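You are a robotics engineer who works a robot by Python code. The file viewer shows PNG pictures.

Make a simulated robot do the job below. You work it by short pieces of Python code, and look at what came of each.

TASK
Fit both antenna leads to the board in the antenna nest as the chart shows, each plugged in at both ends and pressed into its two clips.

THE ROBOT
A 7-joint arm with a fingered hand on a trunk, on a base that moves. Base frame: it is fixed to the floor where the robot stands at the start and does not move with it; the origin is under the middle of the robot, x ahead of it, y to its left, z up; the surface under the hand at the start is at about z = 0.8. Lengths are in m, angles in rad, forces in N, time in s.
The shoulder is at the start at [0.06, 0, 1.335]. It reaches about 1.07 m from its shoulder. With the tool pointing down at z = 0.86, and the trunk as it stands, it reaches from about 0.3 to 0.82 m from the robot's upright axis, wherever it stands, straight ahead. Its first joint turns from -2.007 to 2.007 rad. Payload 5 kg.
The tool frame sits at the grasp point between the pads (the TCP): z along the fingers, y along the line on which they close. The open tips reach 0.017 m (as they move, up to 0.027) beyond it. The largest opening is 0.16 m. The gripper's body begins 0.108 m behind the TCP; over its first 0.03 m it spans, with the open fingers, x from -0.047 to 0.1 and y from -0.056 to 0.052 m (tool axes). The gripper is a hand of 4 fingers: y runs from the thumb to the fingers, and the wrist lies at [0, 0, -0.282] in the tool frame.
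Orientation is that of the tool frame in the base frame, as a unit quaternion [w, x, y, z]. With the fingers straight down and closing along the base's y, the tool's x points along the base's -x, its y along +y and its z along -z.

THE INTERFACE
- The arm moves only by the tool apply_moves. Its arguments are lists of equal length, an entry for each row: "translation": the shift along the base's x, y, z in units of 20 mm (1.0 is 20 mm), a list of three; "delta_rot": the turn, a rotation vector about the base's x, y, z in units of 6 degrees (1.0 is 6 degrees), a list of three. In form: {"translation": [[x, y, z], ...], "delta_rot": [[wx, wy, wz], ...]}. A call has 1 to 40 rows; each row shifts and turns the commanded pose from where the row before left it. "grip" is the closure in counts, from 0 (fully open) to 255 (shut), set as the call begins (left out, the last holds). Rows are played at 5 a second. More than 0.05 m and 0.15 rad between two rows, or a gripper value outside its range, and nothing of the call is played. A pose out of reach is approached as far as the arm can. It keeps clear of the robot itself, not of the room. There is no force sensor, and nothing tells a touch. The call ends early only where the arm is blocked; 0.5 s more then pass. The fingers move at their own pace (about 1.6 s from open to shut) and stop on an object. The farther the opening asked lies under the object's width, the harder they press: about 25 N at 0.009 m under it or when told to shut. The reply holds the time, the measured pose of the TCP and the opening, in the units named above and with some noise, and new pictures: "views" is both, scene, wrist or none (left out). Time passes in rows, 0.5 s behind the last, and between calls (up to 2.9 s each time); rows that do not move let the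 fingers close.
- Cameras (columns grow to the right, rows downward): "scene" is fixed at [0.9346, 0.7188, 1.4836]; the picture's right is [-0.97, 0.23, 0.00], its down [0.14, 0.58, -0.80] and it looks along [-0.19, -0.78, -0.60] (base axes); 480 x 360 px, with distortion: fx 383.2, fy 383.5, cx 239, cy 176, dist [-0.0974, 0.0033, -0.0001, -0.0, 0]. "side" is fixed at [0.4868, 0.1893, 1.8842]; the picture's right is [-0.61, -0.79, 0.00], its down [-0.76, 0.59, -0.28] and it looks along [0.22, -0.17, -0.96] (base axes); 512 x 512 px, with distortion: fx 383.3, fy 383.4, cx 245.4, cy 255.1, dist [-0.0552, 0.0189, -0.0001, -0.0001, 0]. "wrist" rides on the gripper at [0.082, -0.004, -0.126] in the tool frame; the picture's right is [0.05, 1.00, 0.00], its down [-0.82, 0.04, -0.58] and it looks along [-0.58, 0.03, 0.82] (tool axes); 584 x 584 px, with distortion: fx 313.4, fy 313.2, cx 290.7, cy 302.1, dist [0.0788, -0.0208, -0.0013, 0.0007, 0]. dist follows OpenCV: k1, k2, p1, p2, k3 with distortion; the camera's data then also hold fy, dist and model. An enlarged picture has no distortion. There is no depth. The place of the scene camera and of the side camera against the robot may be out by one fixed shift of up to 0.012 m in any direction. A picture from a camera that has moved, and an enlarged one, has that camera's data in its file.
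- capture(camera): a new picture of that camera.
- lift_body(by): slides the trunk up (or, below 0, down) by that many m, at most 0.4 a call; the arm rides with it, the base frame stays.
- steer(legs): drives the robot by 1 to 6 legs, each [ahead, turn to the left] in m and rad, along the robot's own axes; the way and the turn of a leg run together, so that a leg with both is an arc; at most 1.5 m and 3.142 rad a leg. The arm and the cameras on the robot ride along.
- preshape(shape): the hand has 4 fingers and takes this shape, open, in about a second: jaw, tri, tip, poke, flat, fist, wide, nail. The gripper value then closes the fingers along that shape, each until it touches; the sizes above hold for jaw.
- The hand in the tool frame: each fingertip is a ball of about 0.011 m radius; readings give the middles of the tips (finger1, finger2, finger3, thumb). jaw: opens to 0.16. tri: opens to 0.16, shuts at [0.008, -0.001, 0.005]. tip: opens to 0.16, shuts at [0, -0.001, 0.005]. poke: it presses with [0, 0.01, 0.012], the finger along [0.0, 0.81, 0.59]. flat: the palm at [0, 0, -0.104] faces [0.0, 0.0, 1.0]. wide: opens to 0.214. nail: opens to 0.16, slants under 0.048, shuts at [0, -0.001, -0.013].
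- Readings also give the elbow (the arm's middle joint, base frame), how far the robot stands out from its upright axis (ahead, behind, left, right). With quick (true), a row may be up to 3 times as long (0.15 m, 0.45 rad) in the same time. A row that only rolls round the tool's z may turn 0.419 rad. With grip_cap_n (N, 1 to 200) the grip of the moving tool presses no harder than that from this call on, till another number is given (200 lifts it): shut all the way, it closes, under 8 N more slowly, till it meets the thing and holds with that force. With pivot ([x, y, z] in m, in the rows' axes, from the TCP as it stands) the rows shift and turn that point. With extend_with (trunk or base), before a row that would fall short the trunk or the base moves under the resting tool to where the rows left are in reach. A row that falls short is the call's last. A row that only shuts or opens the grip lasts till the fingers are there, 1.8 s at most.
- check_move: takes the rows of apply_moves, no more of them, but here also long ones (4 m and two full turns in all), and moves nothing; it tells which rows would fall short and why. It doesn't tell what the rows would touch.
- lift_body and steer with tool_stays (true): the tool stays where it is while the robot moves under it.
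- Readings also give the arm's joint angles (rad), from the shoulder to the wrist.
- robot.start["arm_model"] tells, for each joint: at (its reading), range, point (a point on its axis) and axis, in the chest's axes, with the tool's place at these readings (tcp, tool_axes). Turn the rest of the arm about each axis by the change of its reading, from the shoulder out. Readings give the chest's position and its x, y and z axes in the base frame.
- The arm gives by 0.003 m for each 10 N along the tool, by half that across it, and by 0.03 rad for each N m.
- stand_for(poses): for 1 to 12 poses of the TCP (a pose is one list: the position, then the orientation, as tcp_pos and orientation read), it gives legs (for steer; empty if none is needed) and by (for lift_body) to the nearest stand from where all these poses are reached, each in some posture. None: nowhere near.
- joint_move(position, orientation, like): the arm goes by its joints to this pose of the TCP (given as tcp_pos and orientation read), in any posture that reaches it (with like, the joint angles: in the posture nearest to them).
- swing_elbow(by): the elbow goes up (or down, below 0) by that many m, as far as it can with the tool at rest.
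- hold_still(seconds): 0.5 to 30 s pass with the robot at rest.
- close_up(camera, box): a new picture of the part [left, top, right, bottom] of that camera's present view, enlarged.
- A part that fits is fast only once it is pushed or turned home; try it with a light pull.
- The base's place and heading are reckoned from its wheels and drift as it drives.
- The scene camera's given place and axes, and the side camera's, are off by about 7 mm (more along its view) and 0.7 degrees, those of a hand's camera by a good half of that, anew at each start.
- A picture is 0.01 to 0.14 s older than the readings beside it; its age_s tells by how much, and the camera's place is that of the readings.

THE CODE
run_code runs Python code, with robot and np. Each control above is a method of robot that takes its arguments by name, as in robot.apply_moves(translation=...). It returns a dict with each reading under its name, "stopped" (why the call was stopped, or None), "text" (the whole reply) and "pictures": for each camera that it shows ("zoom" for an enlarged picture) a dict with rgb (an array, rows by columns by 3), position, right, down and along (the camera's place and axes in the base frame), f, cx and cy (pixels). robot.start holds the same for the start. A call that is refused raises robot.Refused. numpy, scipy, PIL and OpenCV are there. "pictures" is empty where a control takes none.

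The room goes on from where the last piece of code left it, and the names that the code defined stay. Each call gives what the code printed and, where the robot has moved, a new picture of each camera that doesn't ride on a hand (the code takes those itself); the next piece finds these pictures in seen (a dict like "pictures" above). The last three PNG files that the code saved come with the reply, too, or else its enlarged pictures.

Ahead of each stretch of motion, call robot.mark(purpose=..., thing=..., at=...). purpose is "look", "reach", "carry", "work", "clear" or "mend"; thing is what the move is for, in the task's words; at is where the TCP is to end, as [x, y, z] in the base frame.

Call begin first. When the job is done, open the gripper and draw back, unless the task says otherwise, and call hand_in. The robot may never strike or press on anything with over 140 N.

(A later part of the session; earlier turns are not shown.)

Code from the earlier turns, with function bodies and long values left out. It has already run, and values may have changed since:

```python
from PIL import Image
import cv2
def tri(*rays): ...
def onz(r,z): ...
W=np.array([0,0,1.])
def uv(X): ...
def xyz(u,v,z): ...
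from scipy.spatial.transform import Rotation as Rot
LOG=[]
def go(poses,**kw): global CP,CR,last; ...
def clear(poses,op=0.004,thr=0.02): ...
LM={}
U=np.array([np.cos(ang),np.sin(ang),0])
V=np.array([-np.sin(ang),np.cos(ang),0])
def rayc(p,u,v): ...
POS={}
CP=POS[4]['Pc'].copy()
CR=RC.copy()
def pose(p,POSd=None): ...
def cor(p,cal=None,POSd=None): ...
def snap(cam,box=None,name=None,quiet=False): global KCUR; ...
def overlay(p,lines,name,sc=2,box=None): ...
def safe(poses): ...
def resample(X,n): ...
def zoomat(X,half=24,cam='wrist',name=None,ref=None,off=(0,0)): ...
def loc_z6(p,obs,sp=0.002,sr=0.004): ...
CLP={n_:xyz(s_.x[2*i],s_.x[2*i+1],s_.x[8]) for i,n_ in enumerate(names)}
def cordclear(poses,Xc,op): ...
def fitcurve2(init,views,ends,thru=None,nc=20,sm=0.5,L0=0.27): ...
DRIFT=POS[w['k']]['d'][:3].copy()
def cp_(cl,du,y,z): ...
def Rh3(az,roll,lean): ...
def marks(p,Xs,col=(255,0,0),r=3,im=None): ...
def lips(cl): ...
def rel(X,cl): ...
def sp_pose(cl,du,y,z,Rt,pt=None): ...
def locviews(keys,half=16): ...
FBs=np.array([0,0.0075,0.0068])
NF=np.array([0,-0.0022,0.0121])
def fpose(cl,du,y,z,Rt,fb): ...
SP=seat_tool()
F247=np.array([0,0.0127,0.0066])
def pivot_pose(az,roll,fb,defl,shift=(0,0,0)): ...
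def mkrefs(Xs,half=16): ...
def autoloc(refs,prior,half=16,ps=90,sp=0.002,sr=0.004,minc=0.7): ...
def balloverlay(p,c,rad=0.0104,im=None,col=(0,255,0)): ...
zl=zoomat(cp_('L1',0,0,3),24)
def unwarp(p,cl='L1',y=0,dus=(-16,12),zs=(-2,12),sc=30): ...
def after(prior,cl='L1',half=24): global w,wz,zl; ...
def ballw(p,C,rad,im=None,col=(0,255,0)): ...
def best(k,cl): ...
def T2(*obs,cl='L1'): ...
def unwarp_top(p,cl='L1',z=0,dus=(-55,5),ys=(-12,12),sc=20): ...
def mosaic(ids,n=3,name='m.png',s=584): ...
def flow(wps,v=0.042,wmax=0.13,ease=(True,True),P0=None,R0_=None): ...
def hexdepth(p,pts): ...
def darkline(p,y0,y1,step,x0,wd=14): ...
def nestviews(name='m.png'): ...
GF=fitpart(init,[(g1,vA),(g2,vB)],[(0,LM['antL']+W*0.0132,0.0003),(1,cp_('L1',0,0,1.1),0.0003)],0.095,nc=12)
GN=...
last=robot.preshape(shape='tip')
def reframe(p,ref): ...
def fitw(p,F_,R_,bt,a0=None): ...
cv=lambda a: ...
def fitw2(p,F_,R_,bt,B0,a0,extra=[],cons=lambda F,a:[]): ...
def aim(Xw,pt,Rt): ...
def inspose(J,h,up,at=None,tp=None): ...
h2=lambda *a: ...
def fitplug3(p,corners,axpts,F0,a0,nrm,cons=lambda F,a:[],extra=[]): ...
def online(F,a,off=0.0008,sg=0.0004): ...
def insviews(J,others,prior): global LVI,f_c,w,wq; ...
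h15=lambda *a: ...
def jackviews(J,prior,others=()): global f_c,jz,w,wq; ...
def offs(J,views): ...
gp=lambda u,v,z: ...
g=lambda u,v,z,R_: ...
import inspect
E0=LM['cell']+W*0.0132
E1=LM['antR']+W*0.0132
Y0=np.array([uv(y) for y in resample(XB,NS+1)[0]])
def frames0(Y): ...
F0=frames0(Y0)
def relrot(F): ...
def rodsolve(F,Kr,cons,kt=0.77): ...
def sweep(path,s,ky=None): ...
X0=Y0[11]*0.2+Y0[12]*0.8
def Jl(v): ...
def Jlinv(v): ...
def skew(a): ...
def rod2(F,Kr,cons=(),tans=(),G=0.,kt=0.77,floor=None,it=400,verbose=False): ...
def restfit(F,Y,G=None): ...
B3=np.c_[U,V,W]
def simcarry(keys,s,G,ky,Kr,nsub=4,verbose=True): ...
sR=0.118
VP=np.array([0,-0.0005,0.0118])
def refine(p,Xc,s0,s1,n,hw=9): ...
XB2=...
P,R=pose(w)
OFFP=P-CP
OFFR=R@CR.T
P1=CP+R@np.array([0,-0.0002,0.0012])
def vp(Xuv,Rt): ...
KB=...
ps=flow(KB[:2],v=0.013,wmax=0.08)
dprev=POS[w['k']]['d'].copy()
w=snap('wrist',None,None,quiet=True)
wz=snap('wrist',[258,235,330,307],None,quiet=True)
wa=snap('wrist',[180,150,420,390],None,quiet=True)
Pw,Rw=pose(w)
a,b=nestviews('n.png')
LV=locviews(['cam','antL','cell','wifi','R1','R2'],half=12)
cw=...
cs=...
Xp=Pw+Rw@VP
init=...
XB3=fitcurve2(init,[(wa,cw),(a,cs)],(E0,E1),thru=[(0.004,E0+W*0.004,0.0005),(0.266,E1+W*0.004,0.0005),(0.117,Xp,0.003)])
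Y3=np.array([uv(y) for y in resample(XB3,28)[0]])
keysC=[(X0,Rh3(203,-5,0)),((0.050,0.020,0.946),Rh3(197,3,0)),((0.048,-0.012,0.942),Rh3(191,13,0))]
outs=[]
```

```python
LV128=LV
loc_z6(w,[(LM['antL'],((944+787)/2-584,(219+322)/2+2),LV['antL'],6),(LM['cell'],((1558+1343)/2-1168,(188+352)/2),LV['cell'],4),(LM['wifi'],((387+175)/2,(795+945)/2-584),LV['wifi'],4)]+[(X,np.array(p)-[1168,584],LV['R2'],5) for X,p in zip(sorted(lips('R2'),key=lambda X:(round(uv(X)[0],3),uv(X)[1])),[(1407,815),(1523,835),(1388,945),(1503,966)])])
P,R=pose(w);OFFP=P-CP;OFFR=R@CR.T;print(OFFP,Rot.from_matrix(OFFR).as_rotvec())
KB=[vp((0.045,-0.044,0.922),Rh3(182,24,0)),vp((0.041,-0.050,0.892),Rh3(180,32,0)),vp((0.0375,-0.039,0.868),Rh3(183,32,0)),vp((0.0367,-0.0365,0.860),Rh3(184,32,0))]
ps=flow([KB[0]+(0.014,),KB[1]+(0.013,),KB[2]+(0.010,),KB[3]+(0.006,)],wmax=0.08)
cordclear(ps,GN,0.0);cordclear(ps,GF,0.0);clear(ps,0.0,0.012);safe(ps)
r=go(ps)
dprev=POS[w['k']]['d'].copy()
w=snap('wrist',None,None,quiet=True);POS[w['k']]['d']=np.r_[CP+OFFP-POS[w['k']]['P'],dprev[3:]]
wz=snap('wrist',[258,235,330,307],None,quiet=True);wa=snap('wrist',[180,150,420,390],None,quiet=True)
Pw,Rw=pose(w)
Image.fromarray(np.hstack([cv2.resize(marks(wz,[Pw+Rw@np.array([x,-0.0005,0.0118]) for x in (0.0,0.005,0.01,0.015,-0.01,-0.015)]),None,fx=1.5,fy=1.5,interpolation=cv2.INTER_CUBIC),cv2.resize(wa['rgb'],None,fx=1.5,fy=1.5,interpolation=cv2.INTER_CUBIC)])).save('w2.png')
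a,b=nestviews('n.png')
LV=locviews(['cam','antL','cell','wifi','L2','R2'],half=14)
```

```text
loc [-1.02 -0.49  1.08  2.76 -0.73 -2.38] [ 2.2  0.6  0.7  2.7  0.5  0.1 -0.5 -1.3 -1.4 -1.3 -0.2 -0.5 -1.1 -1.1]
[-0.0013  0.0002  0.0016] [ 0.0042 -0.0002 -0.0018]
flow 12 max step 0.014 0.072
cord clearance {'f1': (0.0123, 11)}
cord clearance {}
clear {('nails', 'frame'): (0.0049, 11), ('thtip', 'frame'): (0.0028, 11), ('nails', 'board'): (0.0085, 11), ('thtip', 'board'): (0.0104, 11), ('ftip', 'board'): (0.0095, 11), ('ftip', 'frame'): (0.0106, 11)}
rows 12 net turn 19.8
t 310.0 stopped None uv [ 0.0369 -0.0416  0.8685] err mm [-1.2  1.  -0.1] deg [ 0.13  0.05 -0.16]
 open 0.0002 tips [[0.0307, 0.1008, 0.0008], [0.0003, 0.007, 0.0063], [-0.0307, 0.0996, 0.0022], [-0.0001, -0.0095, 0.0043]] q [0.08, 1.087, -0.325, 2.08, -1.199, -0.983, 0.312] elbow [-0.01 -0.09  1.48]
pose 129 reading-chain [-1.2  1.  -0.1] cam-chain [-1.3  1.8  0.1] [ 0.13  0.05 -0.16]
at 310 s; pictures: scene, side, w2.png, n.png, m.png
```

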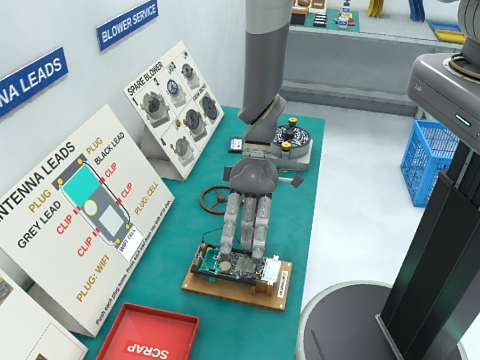

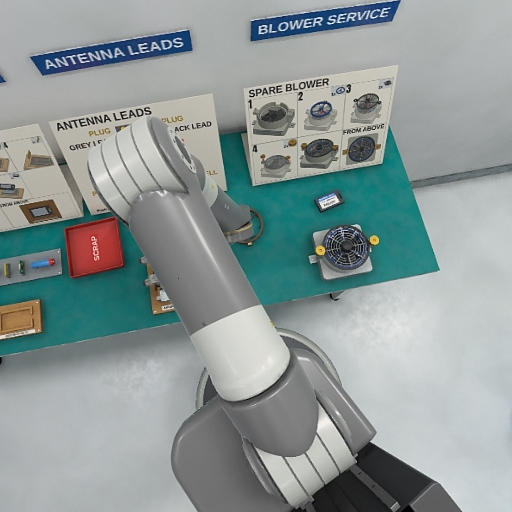

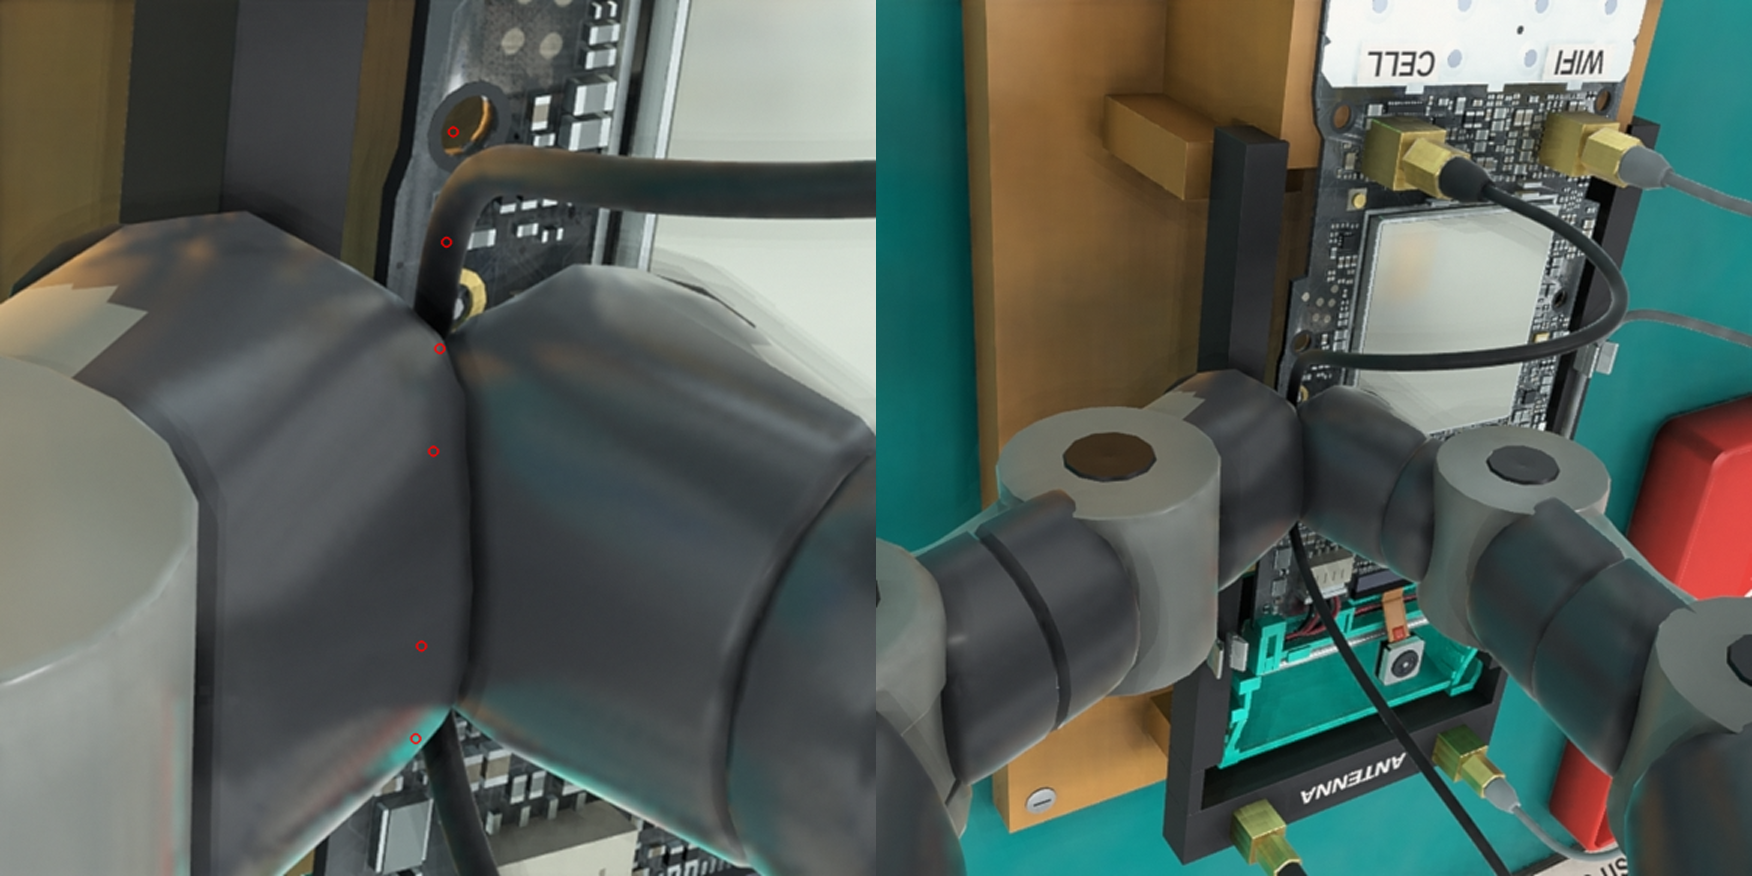

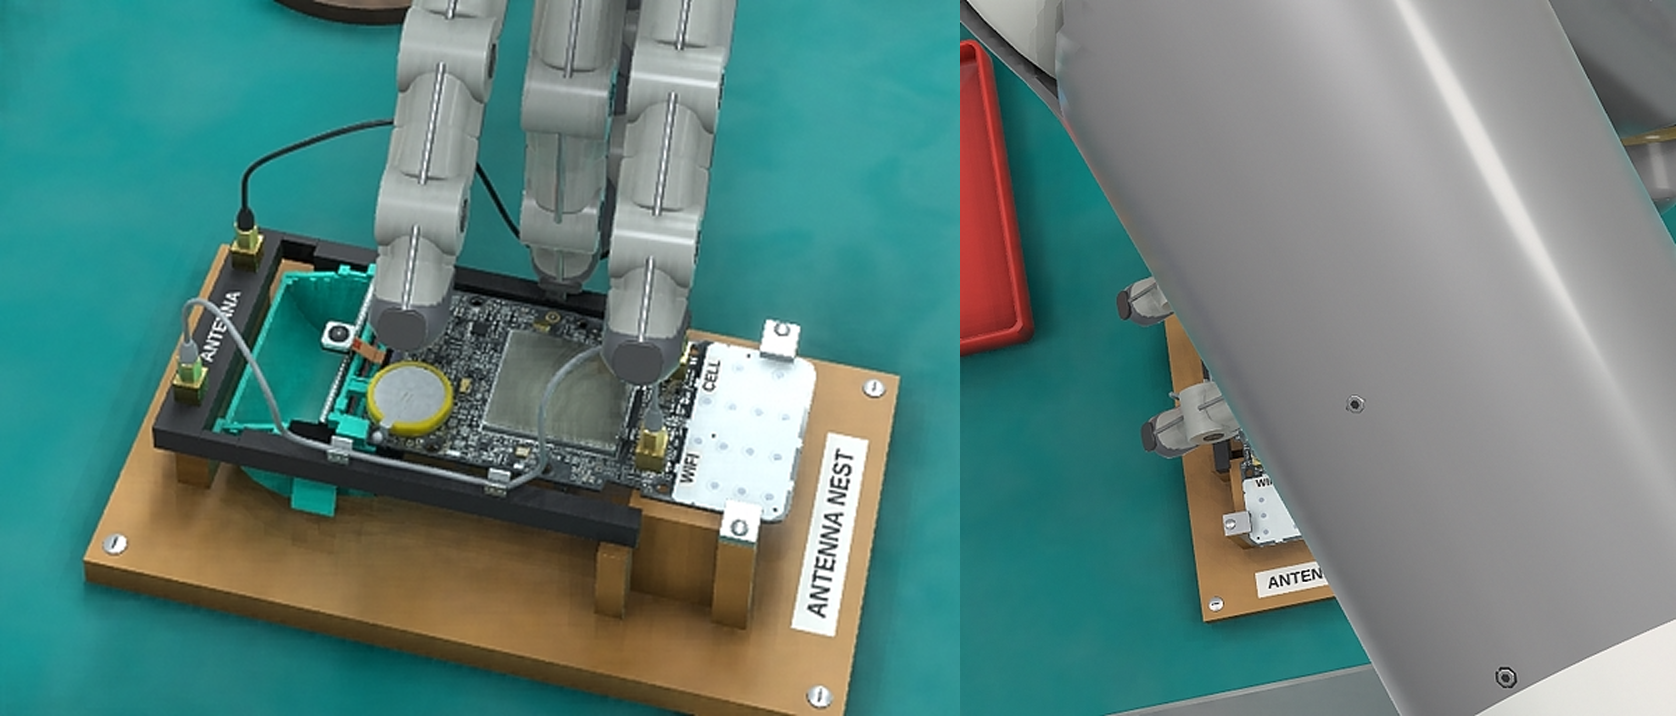

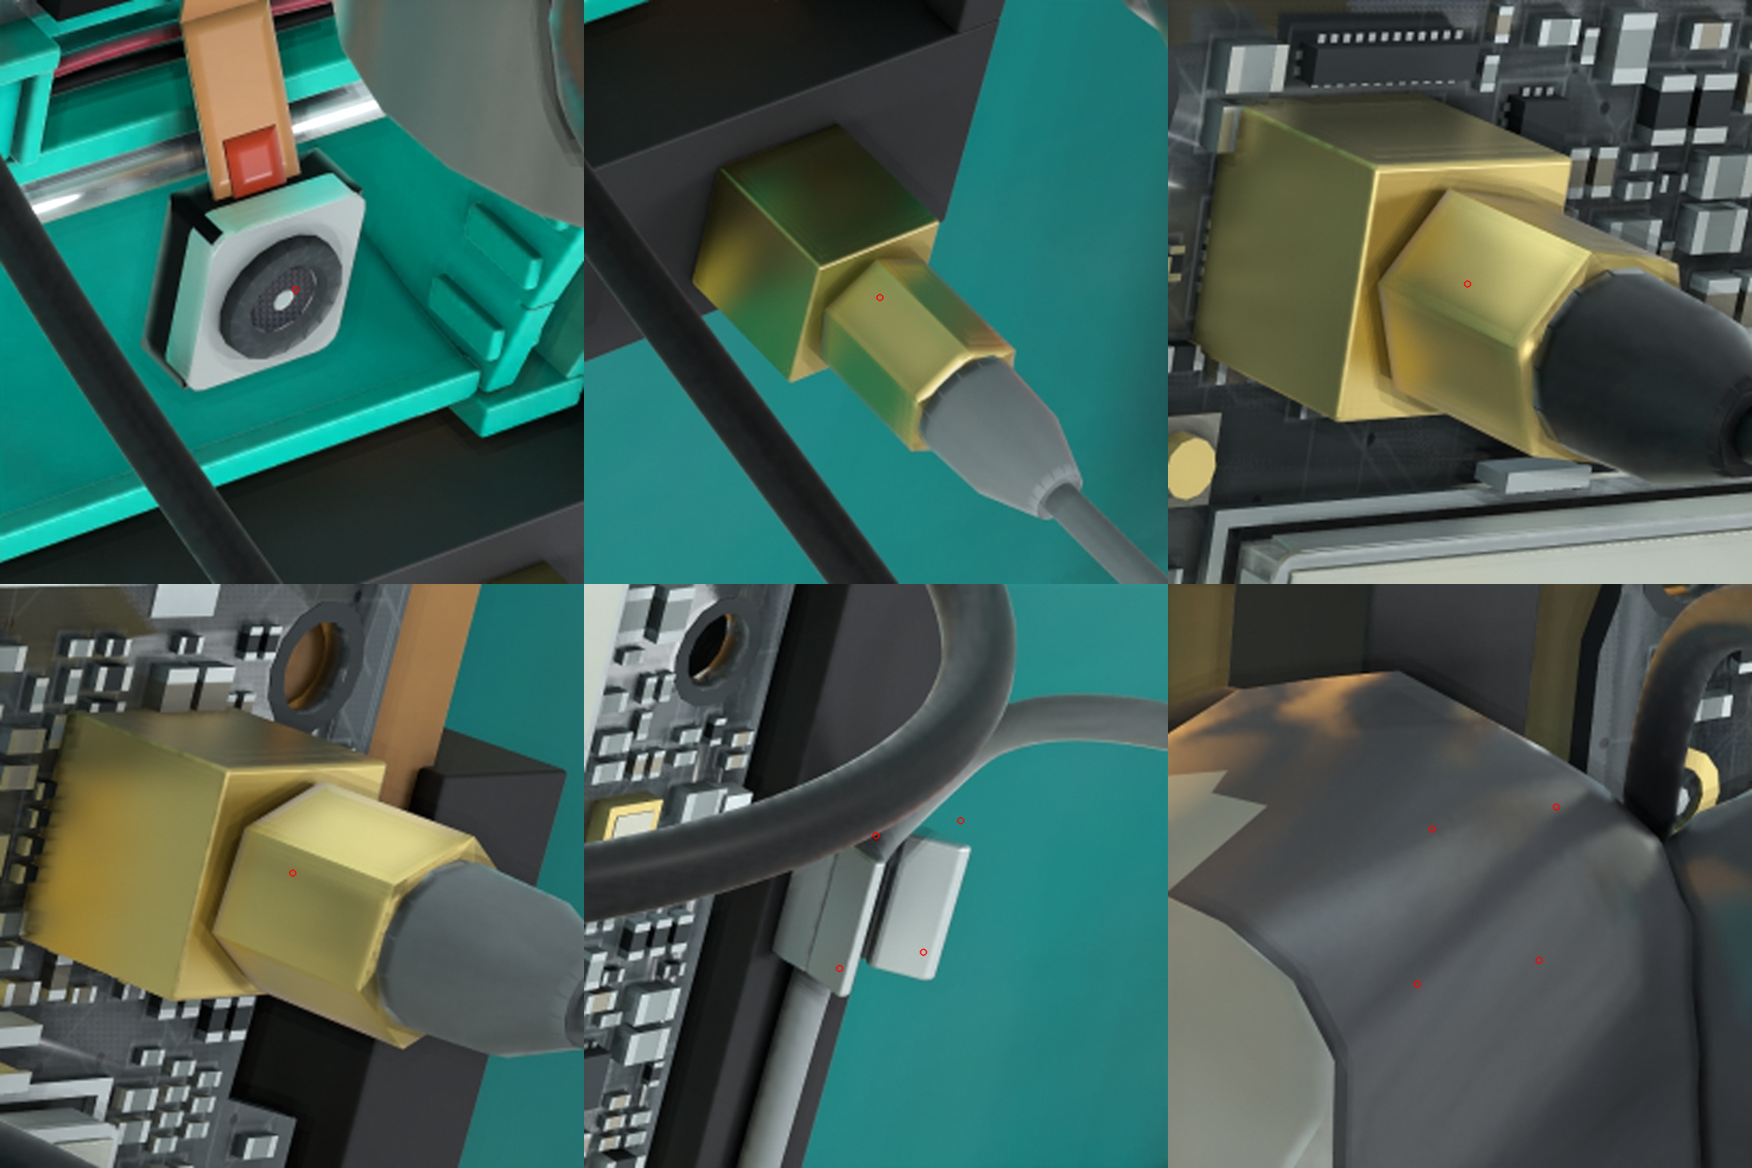

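```python
obs129=[(LM['cam'],(285,298),LV['cam'],3),(LM['antL'],(865-584,301),LV['antL'],4),(LM['cell'],(1454.5-1168,288.5),LV['cell'],4),(LM['wifi'],(279,882.5-584),LV['wifi'],4)]
loc_z6(w,obs129)
zA=zoomat(cp_('R1',0,0,3),14);zB=zoomat(LM['antR'],14);zC=zoomat(cp_('R2',-20,0,0),24)
imC=overlay(zC,[(cp_('R2',-40,y,0),cp_('R2',0,y,0)) for y in(-3.6,3.6)],None,sc=1)
Image.fromarray(np.hstack([marks(zA,lips('R1')),marks(zB,[LM['antR']]),imC])).save('m.png')
P,R=pose(w);print('cord point',rel(P+R@VP,'R2'),'seat',rel(P+R@SP,'R2'),'F',rel(P+R@FBs,'R2'),'nail',rel(P+R@(FBs+NF),'R2'))
```

```text
loc [-0.82  0.13  1.77  2.3  -0.46 -0.62] [-0.8 -0.7  0.7  0.8 -0.   0.5  0.4 -0.4]
cord point [-2.1 -0.1 15.2] seat [-2.2  1.3 13.9] F [-2.4  4.  23.7] nail [-2.7  8.5 12.3]
at 310 s; pictures: m.png
```

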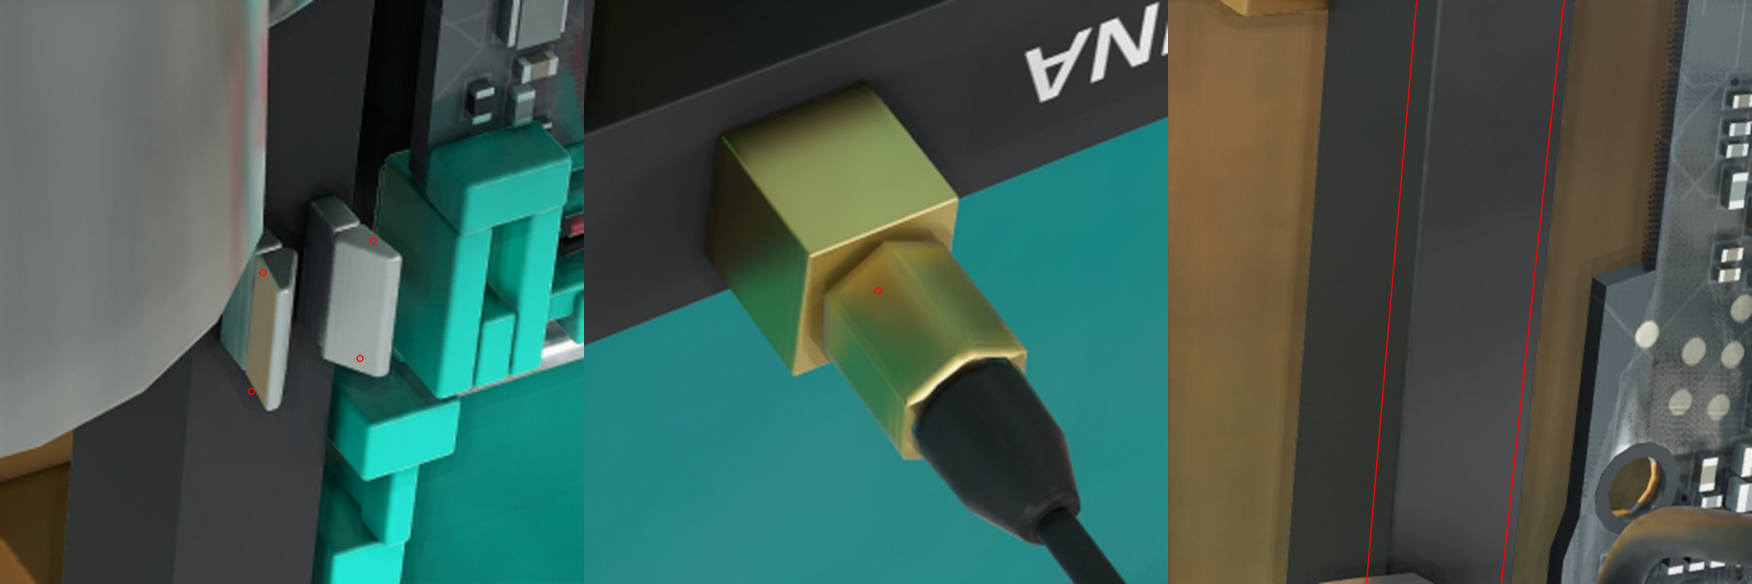

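```python
w129=w
obs129+= [(LM['antR'],((958+793)/2-584,(198+376)/2),zB,4)]
loc_z6(w,obs129)
w128=[p for p in LOG if p['k']==128][0]
loc_z6(w128,[(LM['antL'],((944+787)/2-584,(219+322)/2+2),LV128['antL'],8),(LM['cell'],((1558+1343)/2-1168,(188+352)/2),LV128['cell'],4),(LM['wifi'],((387+175)/2,(795+945)/2-584),LV128['wifi'],4)])
z126=[p for p in LOG if p['k']==126 and p['cam']=='wrist' and p['f']>7000][5]
for pa,pb in zip([(833,828),(818,937),(937,840),(921,951)],[(287,290),(272,409),(397,257),(384,376)]):
    X,e=tri(rayc(LV128['R1'],pa[0]-584,pa[1]-584),rayc(zA,*pb));print('R1',rel(X,'R1'),np.round(e,5))
for pa,pb in zip([(1420,805),(1385,945),(1535,866),(1500,1007)],[(1407,815),(1388,945),(1523,835),(1503,966)]):
    X,e=tri(rayc(z126,pa[0]-1168,pa[1]-584),rayc(LV128['R2'],pb[0]-1168,pb[1]-584));print('R2',rel(X,'R2'),np.round(e,5))
print([rel(X,'R1') for X in lips('R1')])
for nm,pa,pb in [('block near-out',(1014,853),(462,232)),('block near-in',(1116,868),(567,200)),('rib far-out',(992,1015),(440,397)),('rib far-in',(1088,1022),(535,368)),('2nd block out',(926,1062),(366,478)),('2nd block in',(1011,1078),(456,450))]:
    X,e=tri(rayc(LV128['R1'],pa[0]-584,pa[1]-584),rayc(zA,*pb));print(nm,rel(X,'R1'),np.round(e,5))
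for px in [(1436-1168,20),(1391-1168,560),(1572-1168,20),(1512-1168,560)]:
    print([rel(onz(cor(zC),*px,CLP['R2'][2]+dz),'R2') if False else None for dz in (0,)],end='')
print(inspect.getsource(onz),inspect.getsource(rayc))
```

```text
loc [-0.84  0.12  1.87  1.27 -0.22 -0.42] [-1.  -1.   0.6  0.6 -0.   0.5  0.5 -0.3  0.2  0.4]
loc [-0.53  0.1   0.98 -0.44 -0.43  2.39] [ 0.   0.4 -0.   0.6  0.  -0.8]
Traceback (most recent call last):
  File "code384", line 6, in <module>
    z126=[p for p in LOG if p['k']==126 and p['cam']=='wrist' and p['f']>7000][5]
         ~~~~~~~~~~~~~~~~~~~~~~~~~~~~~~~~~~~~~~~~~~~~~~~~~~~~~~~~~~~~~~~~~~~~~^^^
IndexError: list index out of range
at 310 s; pictures: none, as the robot has not moved
```

```python
c126=[p for p in LOG if p['k']==126 and p['cam']=='wrist'];print([(p['id'],round(p['f'])) for p in c126])
z126=[p for p in c126 if p['f']>4500][5]
for pa,pb in zip([(833,828),(818,937),(937,840),(921,951)],[(287,290),(272,409),(397,257),(384,376)]):
    X,e=tri(rayc(LV128['R1'],pa[0]-584,pa[1]-584),rayc(zA,*pb));print('R1',rel(X,'R1'),np.round(e,5))
for pa,pb in zip([(1420,805),(1385,945),(1535,866),(1500,1007)],[(1407,815),(1388,945),(1523,835),(1503,966)]):
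    X,e=tri(rayc(z126,pa[0]-1168,pa[1]-584),rayc(LV128['R2'],pb[0]-1168,pb[1]-584));print('R2',rel(X,'R2'),np.round(e,5))
print([rel(X,'R1') for X in lips('R1')])
for nm,pa,pb in [('block near-out',(1014,853),(462,232)),('block near-in',(1116,868),(567,200)),('rib far-out',(992,1015),(440,397)),('rib far-in',(1088,1022),(535,368)),('2nd block out',(926,1062),(366,478)),('2nd block in',(1011,1078),(456,450))]:
    X,e=tri(rayc(LV128['R1'],pa[0]-584,pa[1]-584),rayc(zA,*pb));print(nm,rel(X,'R1'),np.round(e,5))
def hitz(p,px,z):
    o,d=rayc(p,*px);return o+d*(z-o[2])/d[2]
for dz in (0,0.0005,0.001):
    print(dz,'k129',[rel(hitz(zC,px,CLP['R2'][2]+dz),'R2')[:2] for px in [(1436-1168,20),(1391-1168,560),(1572-1168,20),(1512-1168,560)]])
    print('   k126',[rel(hitz(z126,px,CLP['R2'][2]+dz),'R2')[:2] for px in [(1483-1168,595-584),(1336-1168,1160-584),(1660-1168,595-584),(1508-1168,1160-584)]])
    print('   k128',[rel(hitz(LV128['R2'],px,CLP['R2'][2]+dz),'R2')[:2] for px in [(1399-1168,595-584),(1324-1168,1160-584),(1560-1168,595-584),(1482-1168,1160-584)]])
```

```text
[(765, 313), (766, 5108), (767, 5108), (768, 5108), (769, 5108), (770, 5108), (771, 5108), (772, 841)]
R1 [-2.9 -2.1  5.6] [0.0001 0.0001]
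R1 [ 3.  -2.1  5.5] [0.0001 0.0001]
R1 [-2.9  2.9  5.5] [0.0001 0.0001]
R1 [3.1 2.9 5.5] [0.0001 0.0001]
R2 [-2.6 -2.1  5.4] [0. 0.]
R2 [ 3.2 -2.1  5.1] [0.0001 0.0001]
R2 [-2.7  3.   5.6] [0. 0.]
R2 [3.3 3.  5.2] [0.0001 0.0001]
[array([-2.9, -2.4,  4.2]), array([ 2.9, -2.4,  4.2]), array([-2.9,  2.4,  4.2]), array([2.9, 2.4, 4.2])]
block near-out [-2.   6.8  4.1] [0.0002 0.0002]
block near-in [-1.7 11.9  3.8] [0.0001 0.0001]
rib far-out [7.1 7.1 3.5] [0.0001 0.0001]
rib far-in [ 7.1 11.8  3.4] [0.0002 0.0002]
2nd block out [10.3  4.2  3.3] [0.0002 0.0002]
2nd block in [10.8  8.6  3. ] [0.0001 0.0001]
0 k129 [array([-31.8,  -2.6]), array([-7.6, -2.4]), array([-31.4,   4.1]), array([-6.6,  4.1])]
   k126 [array([-9.7, -3.1]), array([14.5, -3.1]), array([-13. ,   3.6]), array([11. ,  3.9])]
   k128 [array([-10.4,  -3.1]), array([14.9, -3.1]), array([-11.7,   3.8]), array([13.7,  4. ])]
0.0005 k129 [array([-32. ,  -2.9]), array([-7.8, -2.7]), array([-31.6,   3.8]), array([-6.9,  3.7])]
   k126 [array([-9.8, -3. ]), array([14.3, -2.9]), array([-13.1,   3.7]), array([10.8,  4. ])]
   k128 [array([-10.5,  -3.1]), array([14.7, -3.1]), array([-11.8,   3.7]), array([13.6,  4. ])]
0.001 k129 [array([-32.2,  -3.2]), array([-8.1, -3. ]), array([-31.8,   3.5]), array([-7.2,  3.4])]
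   k126 [array([-9.9, -2.8]), array([14.1, -2.8]), array([-13.2,   3.8]), array([10.6,  4.1])]
   k128 [array([-10.6,  -3.2]), array([14.6, -3.2]), array([-11.9,   3.6]), array([13.4,  3.9])]
at 310 s; pictures: none, as the robot has not moved
```

```python
CLP['R1']=CLP['R1']+V*0.0004+W*0.001;CLP['R2']=CLP['R2']+V*0.0004+W*0.001+U*0.0003
P,R=pose(w);OFFP=P-CP;OFFR=R@CR.T;RG=R.copy();print(OFFP,Rot.from_matrix(OFFR).as_rotvec(),rel(P+R@VP,'R2'))
RX=[LM['cam'],LM['antR'],LM['cell'],LM['wifi'],cp_('R1',0,2.4,3),LM['antL']]
REFS=mkrefs(RX);d129=POS[w['k']]['d'].copy()
pts=[(-1.4,0.0,11.5),(-0.6,0.2,8.7),(0,0.2,6.2),(0,0.2,4.0),(0,0.2,2.0),(0,0.2,0.5)]
ps=[sp_pose('R2',*a_,RG,VP) for a_ in pts]
cordclear(ps,GN,0.0)
robot.mark(purpose='work',thing='black lead into its near right clip',at=[float(x) for x in ps[-1][0]-DRIFT])
r=go(ps)
def after2(prior,cl,half=24,ext=None):
    global w,wz,zl
    w=snap('wrist',None,None,quiet=True)
    pr=prior.copy()
    if ext is not None: pr[:3]=CP+OFFP+ext-POS[w['k']]['P']
    autoloc(REFS,pr)
    wz=snap('wrist',[243,200,353,310],None,quiet=True)
    P,R=pose(w);print('defl',((uv(P)-uv(CP+OFFP))*1e3).round(1),'rot',np.degrees(B3.T@Rot.from_matrix(R@(OFFR@CR).T).as_rotvec()).round(2))
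    ft=np.array(last['fingertips']);fc=ft[1]*[0,1,1]+[0,0.0011,0.0008];print('F by reading',rel(P+R@fc,cl),'T',rel(P+R@(ft[3]*[0,1,1]+[0,-0.001,0]),cl))
    zl=zoomat(cp_(cl,0,0,3),half)
    Image.fromarray(np.hstack([cv2.resize(balloverlay(wz,fc),None,fx=1.5,fy=1.5,interpolation=cv2.INTER_CUBIC),cv2.resize(marks(zl,lips(cl)),None,fx=1.5,fy=1.5,interpolation=cv2.INTER_CUBIC)])).save('m.png')
    return fc
fc=after2(d129,'R2',ext=W*0.002-V*0.001)
```

```text
[-0.0013  0.0007  0.0019] [ 0.0025  0.0003 -0.0022] [-2.5 -0.6 14.3]
cord clearance {'f1': (0.0018, 5)}
t 311.5 stopped None uv [ 0.0395 -0.0431  0.8612] err mm [-2.1 -1.2  6.4] deg [ 0.18 -0.25  0.  ]
 open 0.0002 tips [[0.0307, 0.1008, 0.0008], [0.0003, 0.007, 0.0063], [-0.0307, 0.0996, 0.0022], [-0.0001, -0.0095, 0.0043]] q [0.091, 1.114, -0.318, 2.054, -1.194, -0.983, 0.307] elbow [-0.   -0.09  1.47]
pose 130 reading-chain [-2.1 -1.2  6.4] cam-chain [-2.8  0.8  5.9] [ 0.18 -0.25  0.  ]
match [0.97, 0.81, 0.87, 0.97, 0.95, 0.7]
loc [-0.25 -1.08  3.38  1.72 -0.93 -2.75] [ 0.1  0.  -0.   0.3  0.1 -0.  -0.   0.1 -0.1 -0.3]
defl [ 0.9 -1.6  4. ] rot [ 0.13 -0.13 -0.09]
F by reading [ 0.6  3.4 13. ] T [  1.8 -13.8   5.5]
at 311 s; pictures: scene, side, m.png
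```

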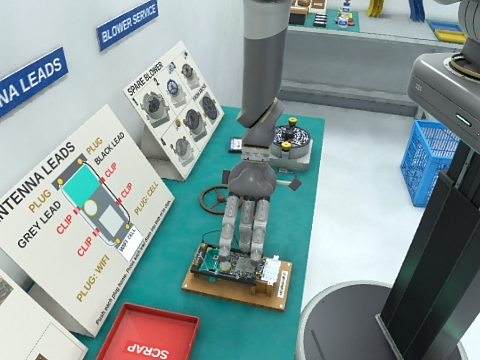

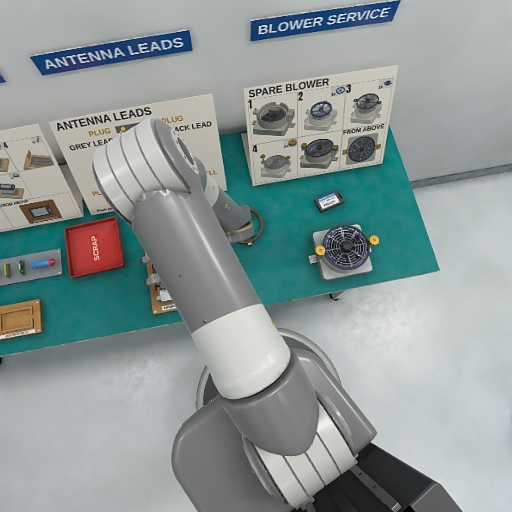

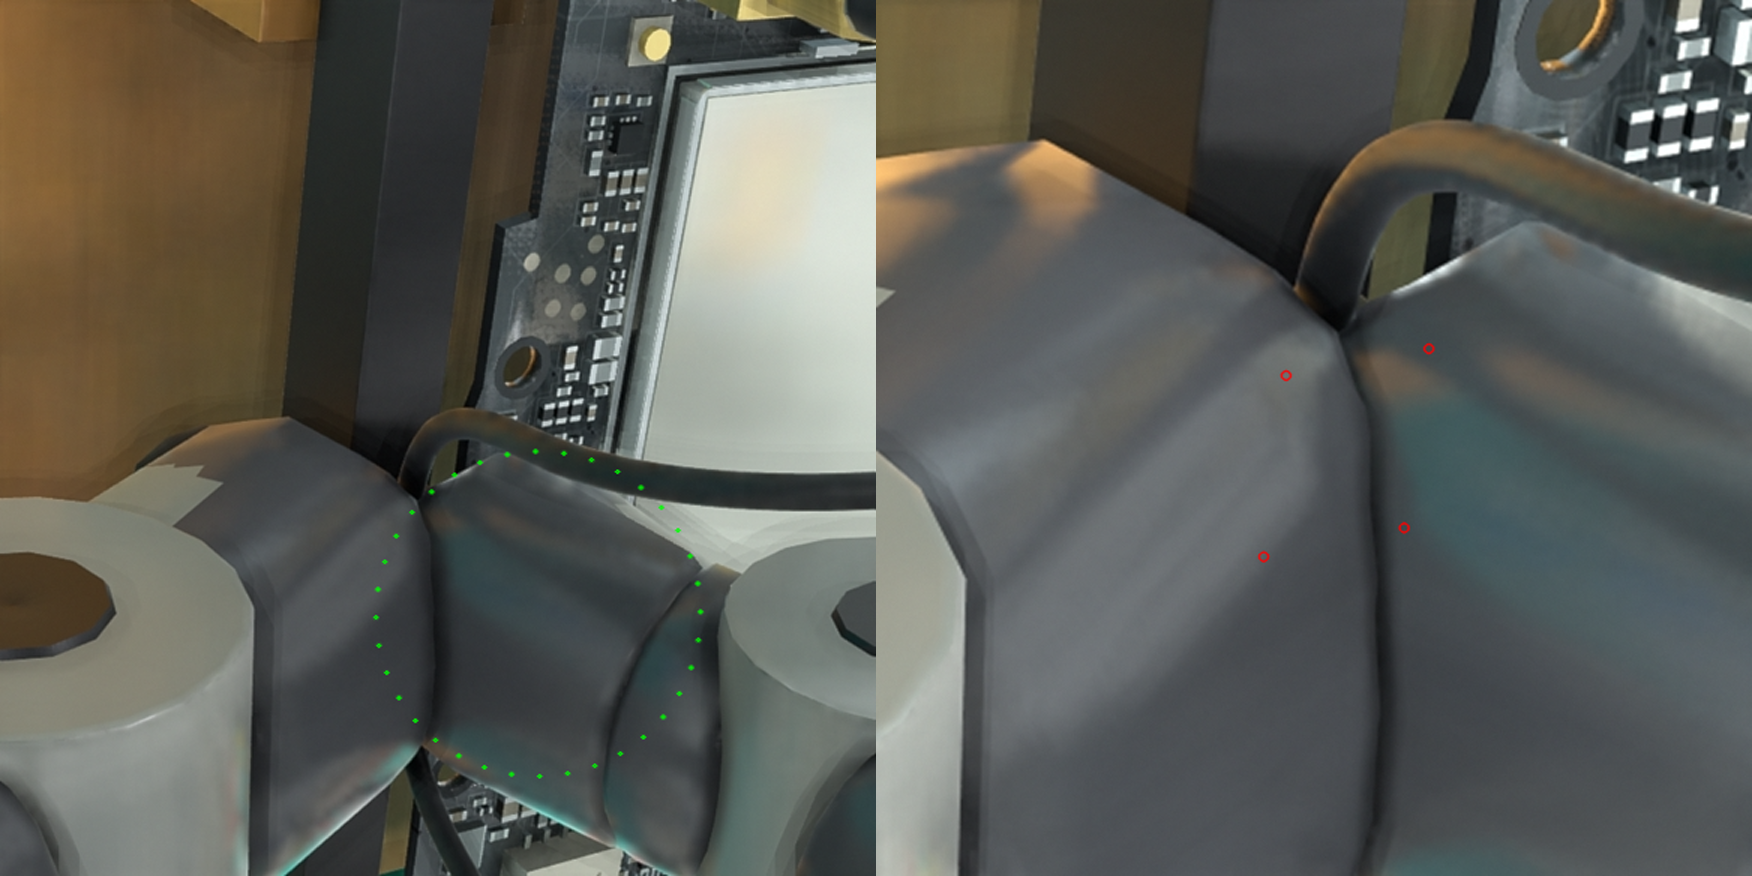

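```python
def stage(k,cl):
    p=[p for p in LOG if p['k']==k and p['cam']=='wrist'];P,R=pose(p[0]);ft=p[0]['tips']
    Pc,Rc=POS[k]['Pc'],POS[k]['Rc'];zc=B3.T@R[:,2]
    fc=ft[1]*[0,1,1]+[0,0.0011,0.0008]
    print(k,'roll',round(np.degrees(np.arctan2(abs(zc[1]),-zc[2]))),'F',rel(P+R@fc,cl),'T',rel(P+R@(ft[3]*[0,1,1]+[0,-0.001,0]),cl),'SP',rel(P+R@SP,cl),'P-chain',((uv(P)-uv(Pc))*1e3).round(1),'tips',(ft[[1,3]][:,1:]*1e3).round(1).tolist())
    return p
for k in range(65,70): stage(k,'L2')
for k in range(79,91): stage(k,'L1')
stage(130,'R2')
def pick(k,f0,f1): return [p for p in LOG if p['k']==k and p['cam']=='wrist' and f0<p['f']<f1][0]
ims=[marks(pick(k,1600,2100),lips(cl)) for k,cl in((66,'L2'),(68,'L2'),(69,'L2'),(80,'L1'))]+[marks(wz,lips('R2'))]
ims.append(ims[0]*0)
Image.fromarray(np.vstack([np.hstack(ims[:3]),np.hstack(ims[3:])])).save('m.png')
```

```text
65 roll 32 F [-4.9 -4.3 21.1] T [-4.9 14.9 12.3] SP [-4.9  0.5  9.5] P-chain [-0.1  2.1 -0.1] tips [[9.1, 5.5], [-9.8, 3.7]]
66 roll 32 F [ 0.3 -1.9 14.2] T [ 0.3 15.   7.7] SP [0.3 1.7 3.7] P-chain [0.2 5.2 6.1] tips [[7.5, 5.9], [-8.1, 3.2]]
67 roll 32 F [ 0.3 -3.  14.4] T [ 0.3 15.4  6.9] SP [0.3 2.4 2.4] P-chain [0.1 5.6 9.7] tips [[9.9, 5.6], [-7.5, 2.9]]
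68 roll 52 F [ 0.7 -1.5 12.7] T [  0.9  23.5 -11.5] SP [ 0.8  5.5 -4.8] P-chain [0.4 4.1 3. ] tips [[17.0, 7.8], [-15.3, 3.5]]
69 roll 53 F [ 1.5 -1.7 12.4] T [  1.6  23.  -11.3] SP [ 1.6  5.1 -4.6] P-chain [-0.1  3.7  5. ] tips [[16.5, 7.9], [-15.3, 3.5]]
79 roll 51 F [ 3.3 -7.2 13.1] T [ -1.2  18.6 -12.8] SP [ 1.8  1.5 -6.7] P-chain [-0.1  1.2  2. ] tips [[19.9, 7.4], [-14.6, 3.8]]
80 roll 51 F [ 3.1 -6.8 11.8] T [ -1.6  20.2 -13.3] SP [ 1.4  3.  -7.3] P-chain [ 1.1 -0.7  3.9] tips [[20.0, 8.8], [-14.6, 3.8]]
81 roll 51 F [ 2.9 -5.3 12.1] T [-0.8 17.1 -9.1] SP [ 2.1 -0.1 -3.1] P-chain [ 1.2 -2.7  2.5] tips [[14.1, 7.5], [-14.6, 3.8]]
82 roll 51 F [-6.6 12.3 20.1] T [-8.4 22.6  3.6] SP [-5.3  4.7 12.4] P-chain [ 0.4  1.4 -0.9] tips [[0.1, 2.0], [-17.2, 5.0]]
83 roll 32 F [-11.   -1.8  41.5] T [-12.6  29.1  25.4] SP [-11.5   8.2  26.6] P-chain [-0.2  1.6 -1.2] tips [[15.2, 5.5], [-17.5, 3.8]]
84 roll 31 F [-2.9 -4.3 20.1] T [-3.9 14.9 12.4] SP [-3.1  0.5  9.2] P-chain [ 0.5  2.1 -0.8] tips [[8.7, 6.1], [-9.6, 3.4]]
85 roll 31 F [-0.5 -4.7 15.9] T [-1.5 15.5  7.1] SP [-0.7  0.2  5. ] P-chain [-0.4  3.2  4.2] tips [[8.7, 6.1], [-11.0, 3.9]]
86 roll 59 F [ 1.7 -3.3 12.7] T [ -1.3  18.5 -14.3] SP [ 0.9  1.9 -5.6] P-chain [0.3 2.  1.7] tips [[17.3, 8.0], [-15.1, 3.7]]
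87 roll 59 F [ 1.4 -2.6 12.9] T [ -1.4  18.3 -13.6] SP [ 0.9  1.7 -4.8] P-chain [0.2 0.3 3.5] tips [[16.3, 7.6], [-15.1, 3.7]]
88 roll 59 F [ 1.2 -0.8 12. ] T [ -1.5  19.1 -13.2] SP [ 0.8  2.5 -4.4] P-chain [ 0.1 -0.   4.6] tips [[14.7, 7.4], [-15.1, 3.7]]
89 roll 59 F [ 1.  -0.6 12.2] T [ -1.7  19.1 -13.1] SP [ 0.6  2.6 -4.3] P-chain [ 2.1 -0.6  6.7] tips [[14.7, 7.4], [-15.1, 3.7]]
90 roll 59 F [ 7.9  2.8 11.9] T [  5.7  19.8 -10.9] SP [ 7.8  3.1 -2.1] P-chain [-0.5  1.8  5.2] tips [[11.1, 6.0], [-15.1, 3.7]]
130 roll 32 F [ 0.6  3.4 13. ] T [  1.8 -13.8   5.5] SP [0.9 0.1 3.1] P-chain [-0.6 -1.6  5.8] tips [[7.0, 6.3], [-9.5, 4.3]]
at 311 s; pictures: m.png
```

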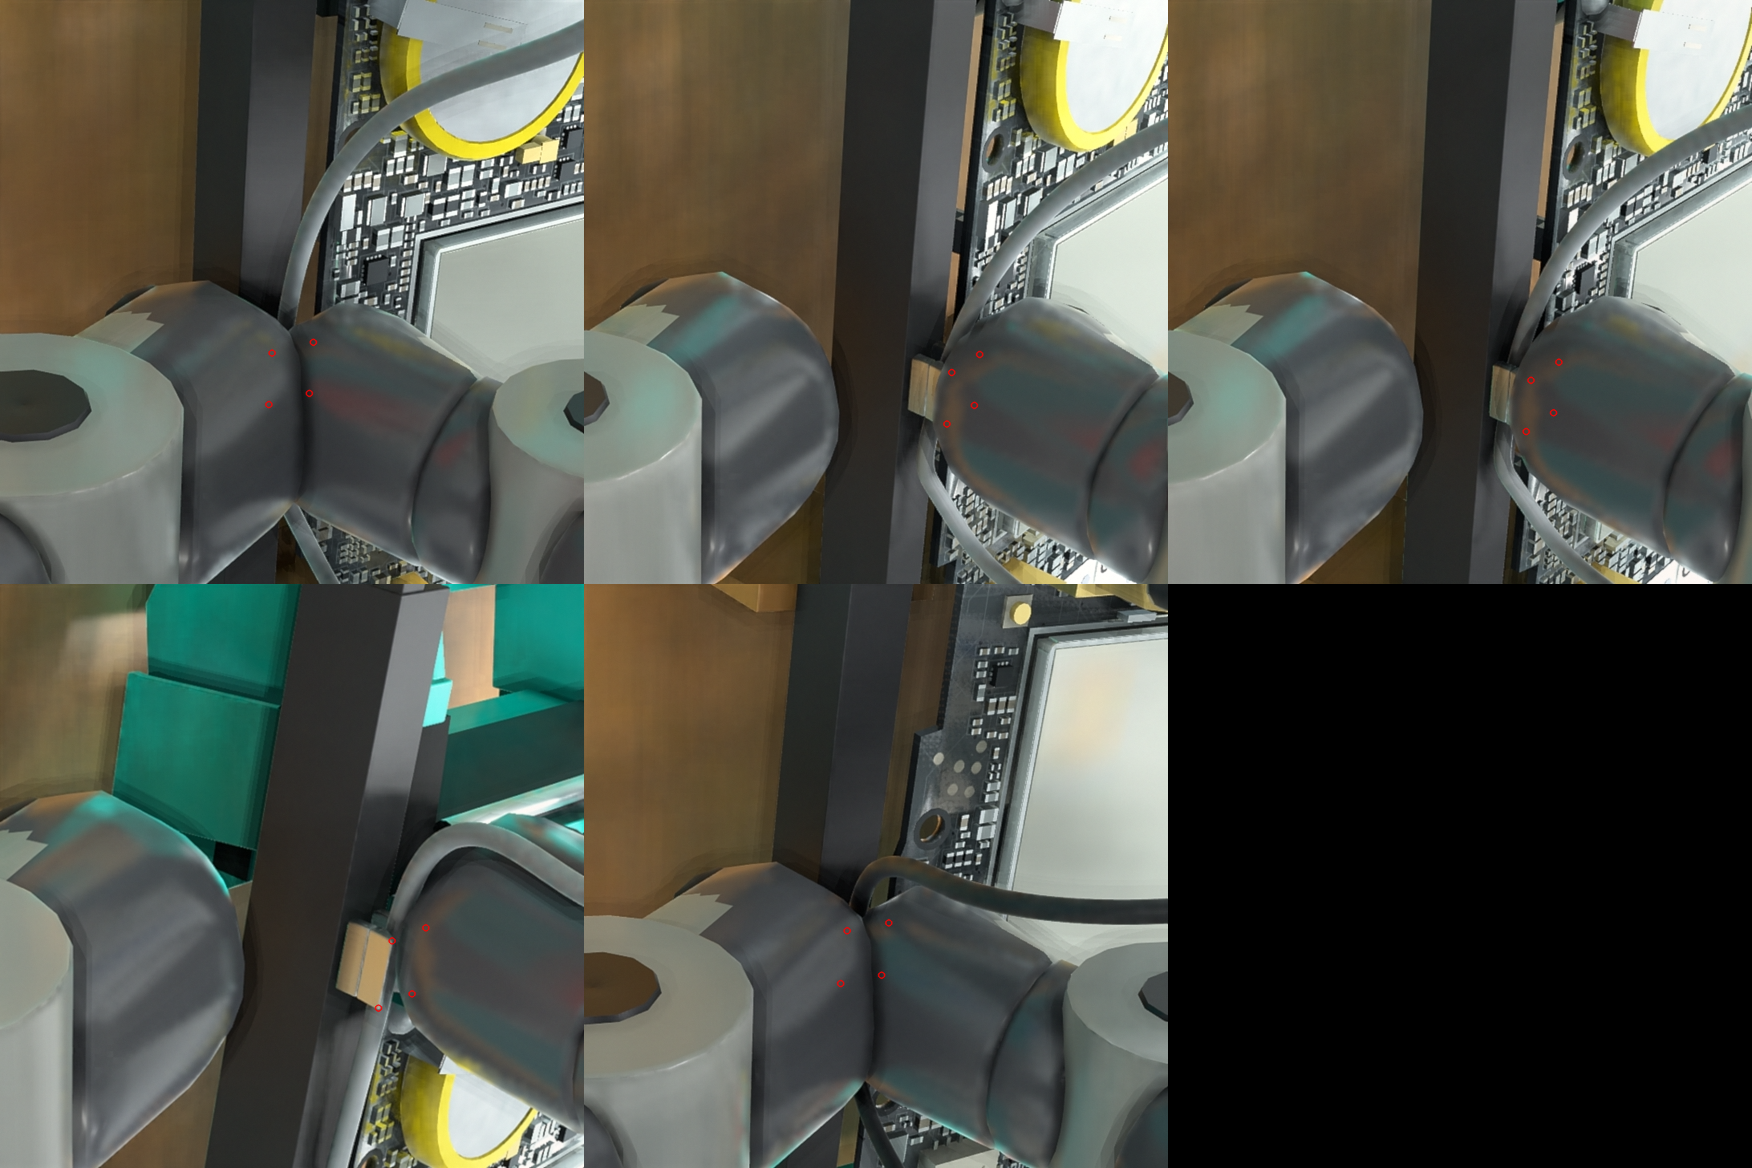

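```python
print('now F247 free',rel(CP+OFFP+OFFR@CR@F247,'R2'))
st1=[fpose('R2',-0.1,5.9,10.0,Rh3(184,36.5,0),F247),fpose('R2',0.0,3.3,8.6,Rh3(184,41,0),F247)]
st2=[fpose('R2',du,y,z,Rh3(184,ro,0),F247) for du,y,z,ro in [(0.1,1.9,7.6,43),(0.2,0.7,7.0,47),(0.3,-0.4,6.7,51),(0.4,-1.4,6.6,55),(0.5,-2.2,6.6,59)]]
clear([(p+OFFP+W*0.004,OFFR@r_) for p,r_ in st2[-2:]],0.006,0.012);cordclear([(p+OFFP,OFFR@r_) for p,r_ in st1+st2],GN,0.006);safe(st1+st2)
robot.mark(purpose='work',thing='black lead into its near right clip',at=[float(x) for x in st2[-1][0]-DRIFT])
d130=POS[w['k']]['d'].copy()
r=go(st1);r=go(st2,grip=247,grip_cap_n=18)
w=snap('wrist',None,'w.png',quiet=True);POS[w['k']]['d']=np.r_[CP+OFFP+W*0.004+V*0.001-POS[w['k']]['P'],d130[3:]]
wz=snap('wrist',[243,200,353,310],'wz.png',quiet=True)
LV=locviews(['cam','antR','cell','wifi','R1','R2'],half=16)
```

```text
now F247 free [-0.6  8.6 11.9]
clear {('nails', 'frame'): (0.0001, 0), ('nails', 'board'): (-0.0007, 0), ('thtip', 'frame'): (0.0013, 1), ('ftip', 'frame'): (-0.0013, 1), ('ftip', 'board'): (0.0005, 0), ('thtip', 'board'): (0.0118, 1)}
cord clearance {'f1': (0.0032, 0)}
rows 7 net turn 27.1
t 312.3 stopped None uv [ 0.0402 -0.048   0.8566] err mm [-1.9 -1.1  7.4] deg [ 0.51 -0.41  0.19]
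 open 0.0002 tips [[0.0307, 0.1008, 0.0008], [-0.0007, 0.0111, 0.0058], [-0.0307, 0.0996, 0.0022], [-0.0003, -0.0079, 0.0031]] q [0.237, 1.189, -0.272, 1.99, -1.208, -1.147, 0.293] elbow [ 0.02 -0.14  1.45]
t 313.7 stopped None uv [ 0.0407 -0.0512  0.8478] err mm [-1.6 -0.6  4.7] deg [ 0.27 -0.34  0.12]
 open 0.0068 tips [[0.0303, 0.1252, -0.0148], [0.0001, 0.0171, 0.007], [-0.0309, 0.1258, -0.0146], [0.0003, -0.0151, 0.0038]] q [0.468, 1.365, -0.182, 1.805, -1.262, -1.431, 0.356] elbow [ 0.04 -0.22  1.38]
pose 131 reading-chain [-1.6 -0.6  4.7] cam-chain [-2.4 -0.6  3.9] [ 0.27 -0.34  0.12]
at 314 s; pictures: scene, side, w.png, wz.png, m.png
```

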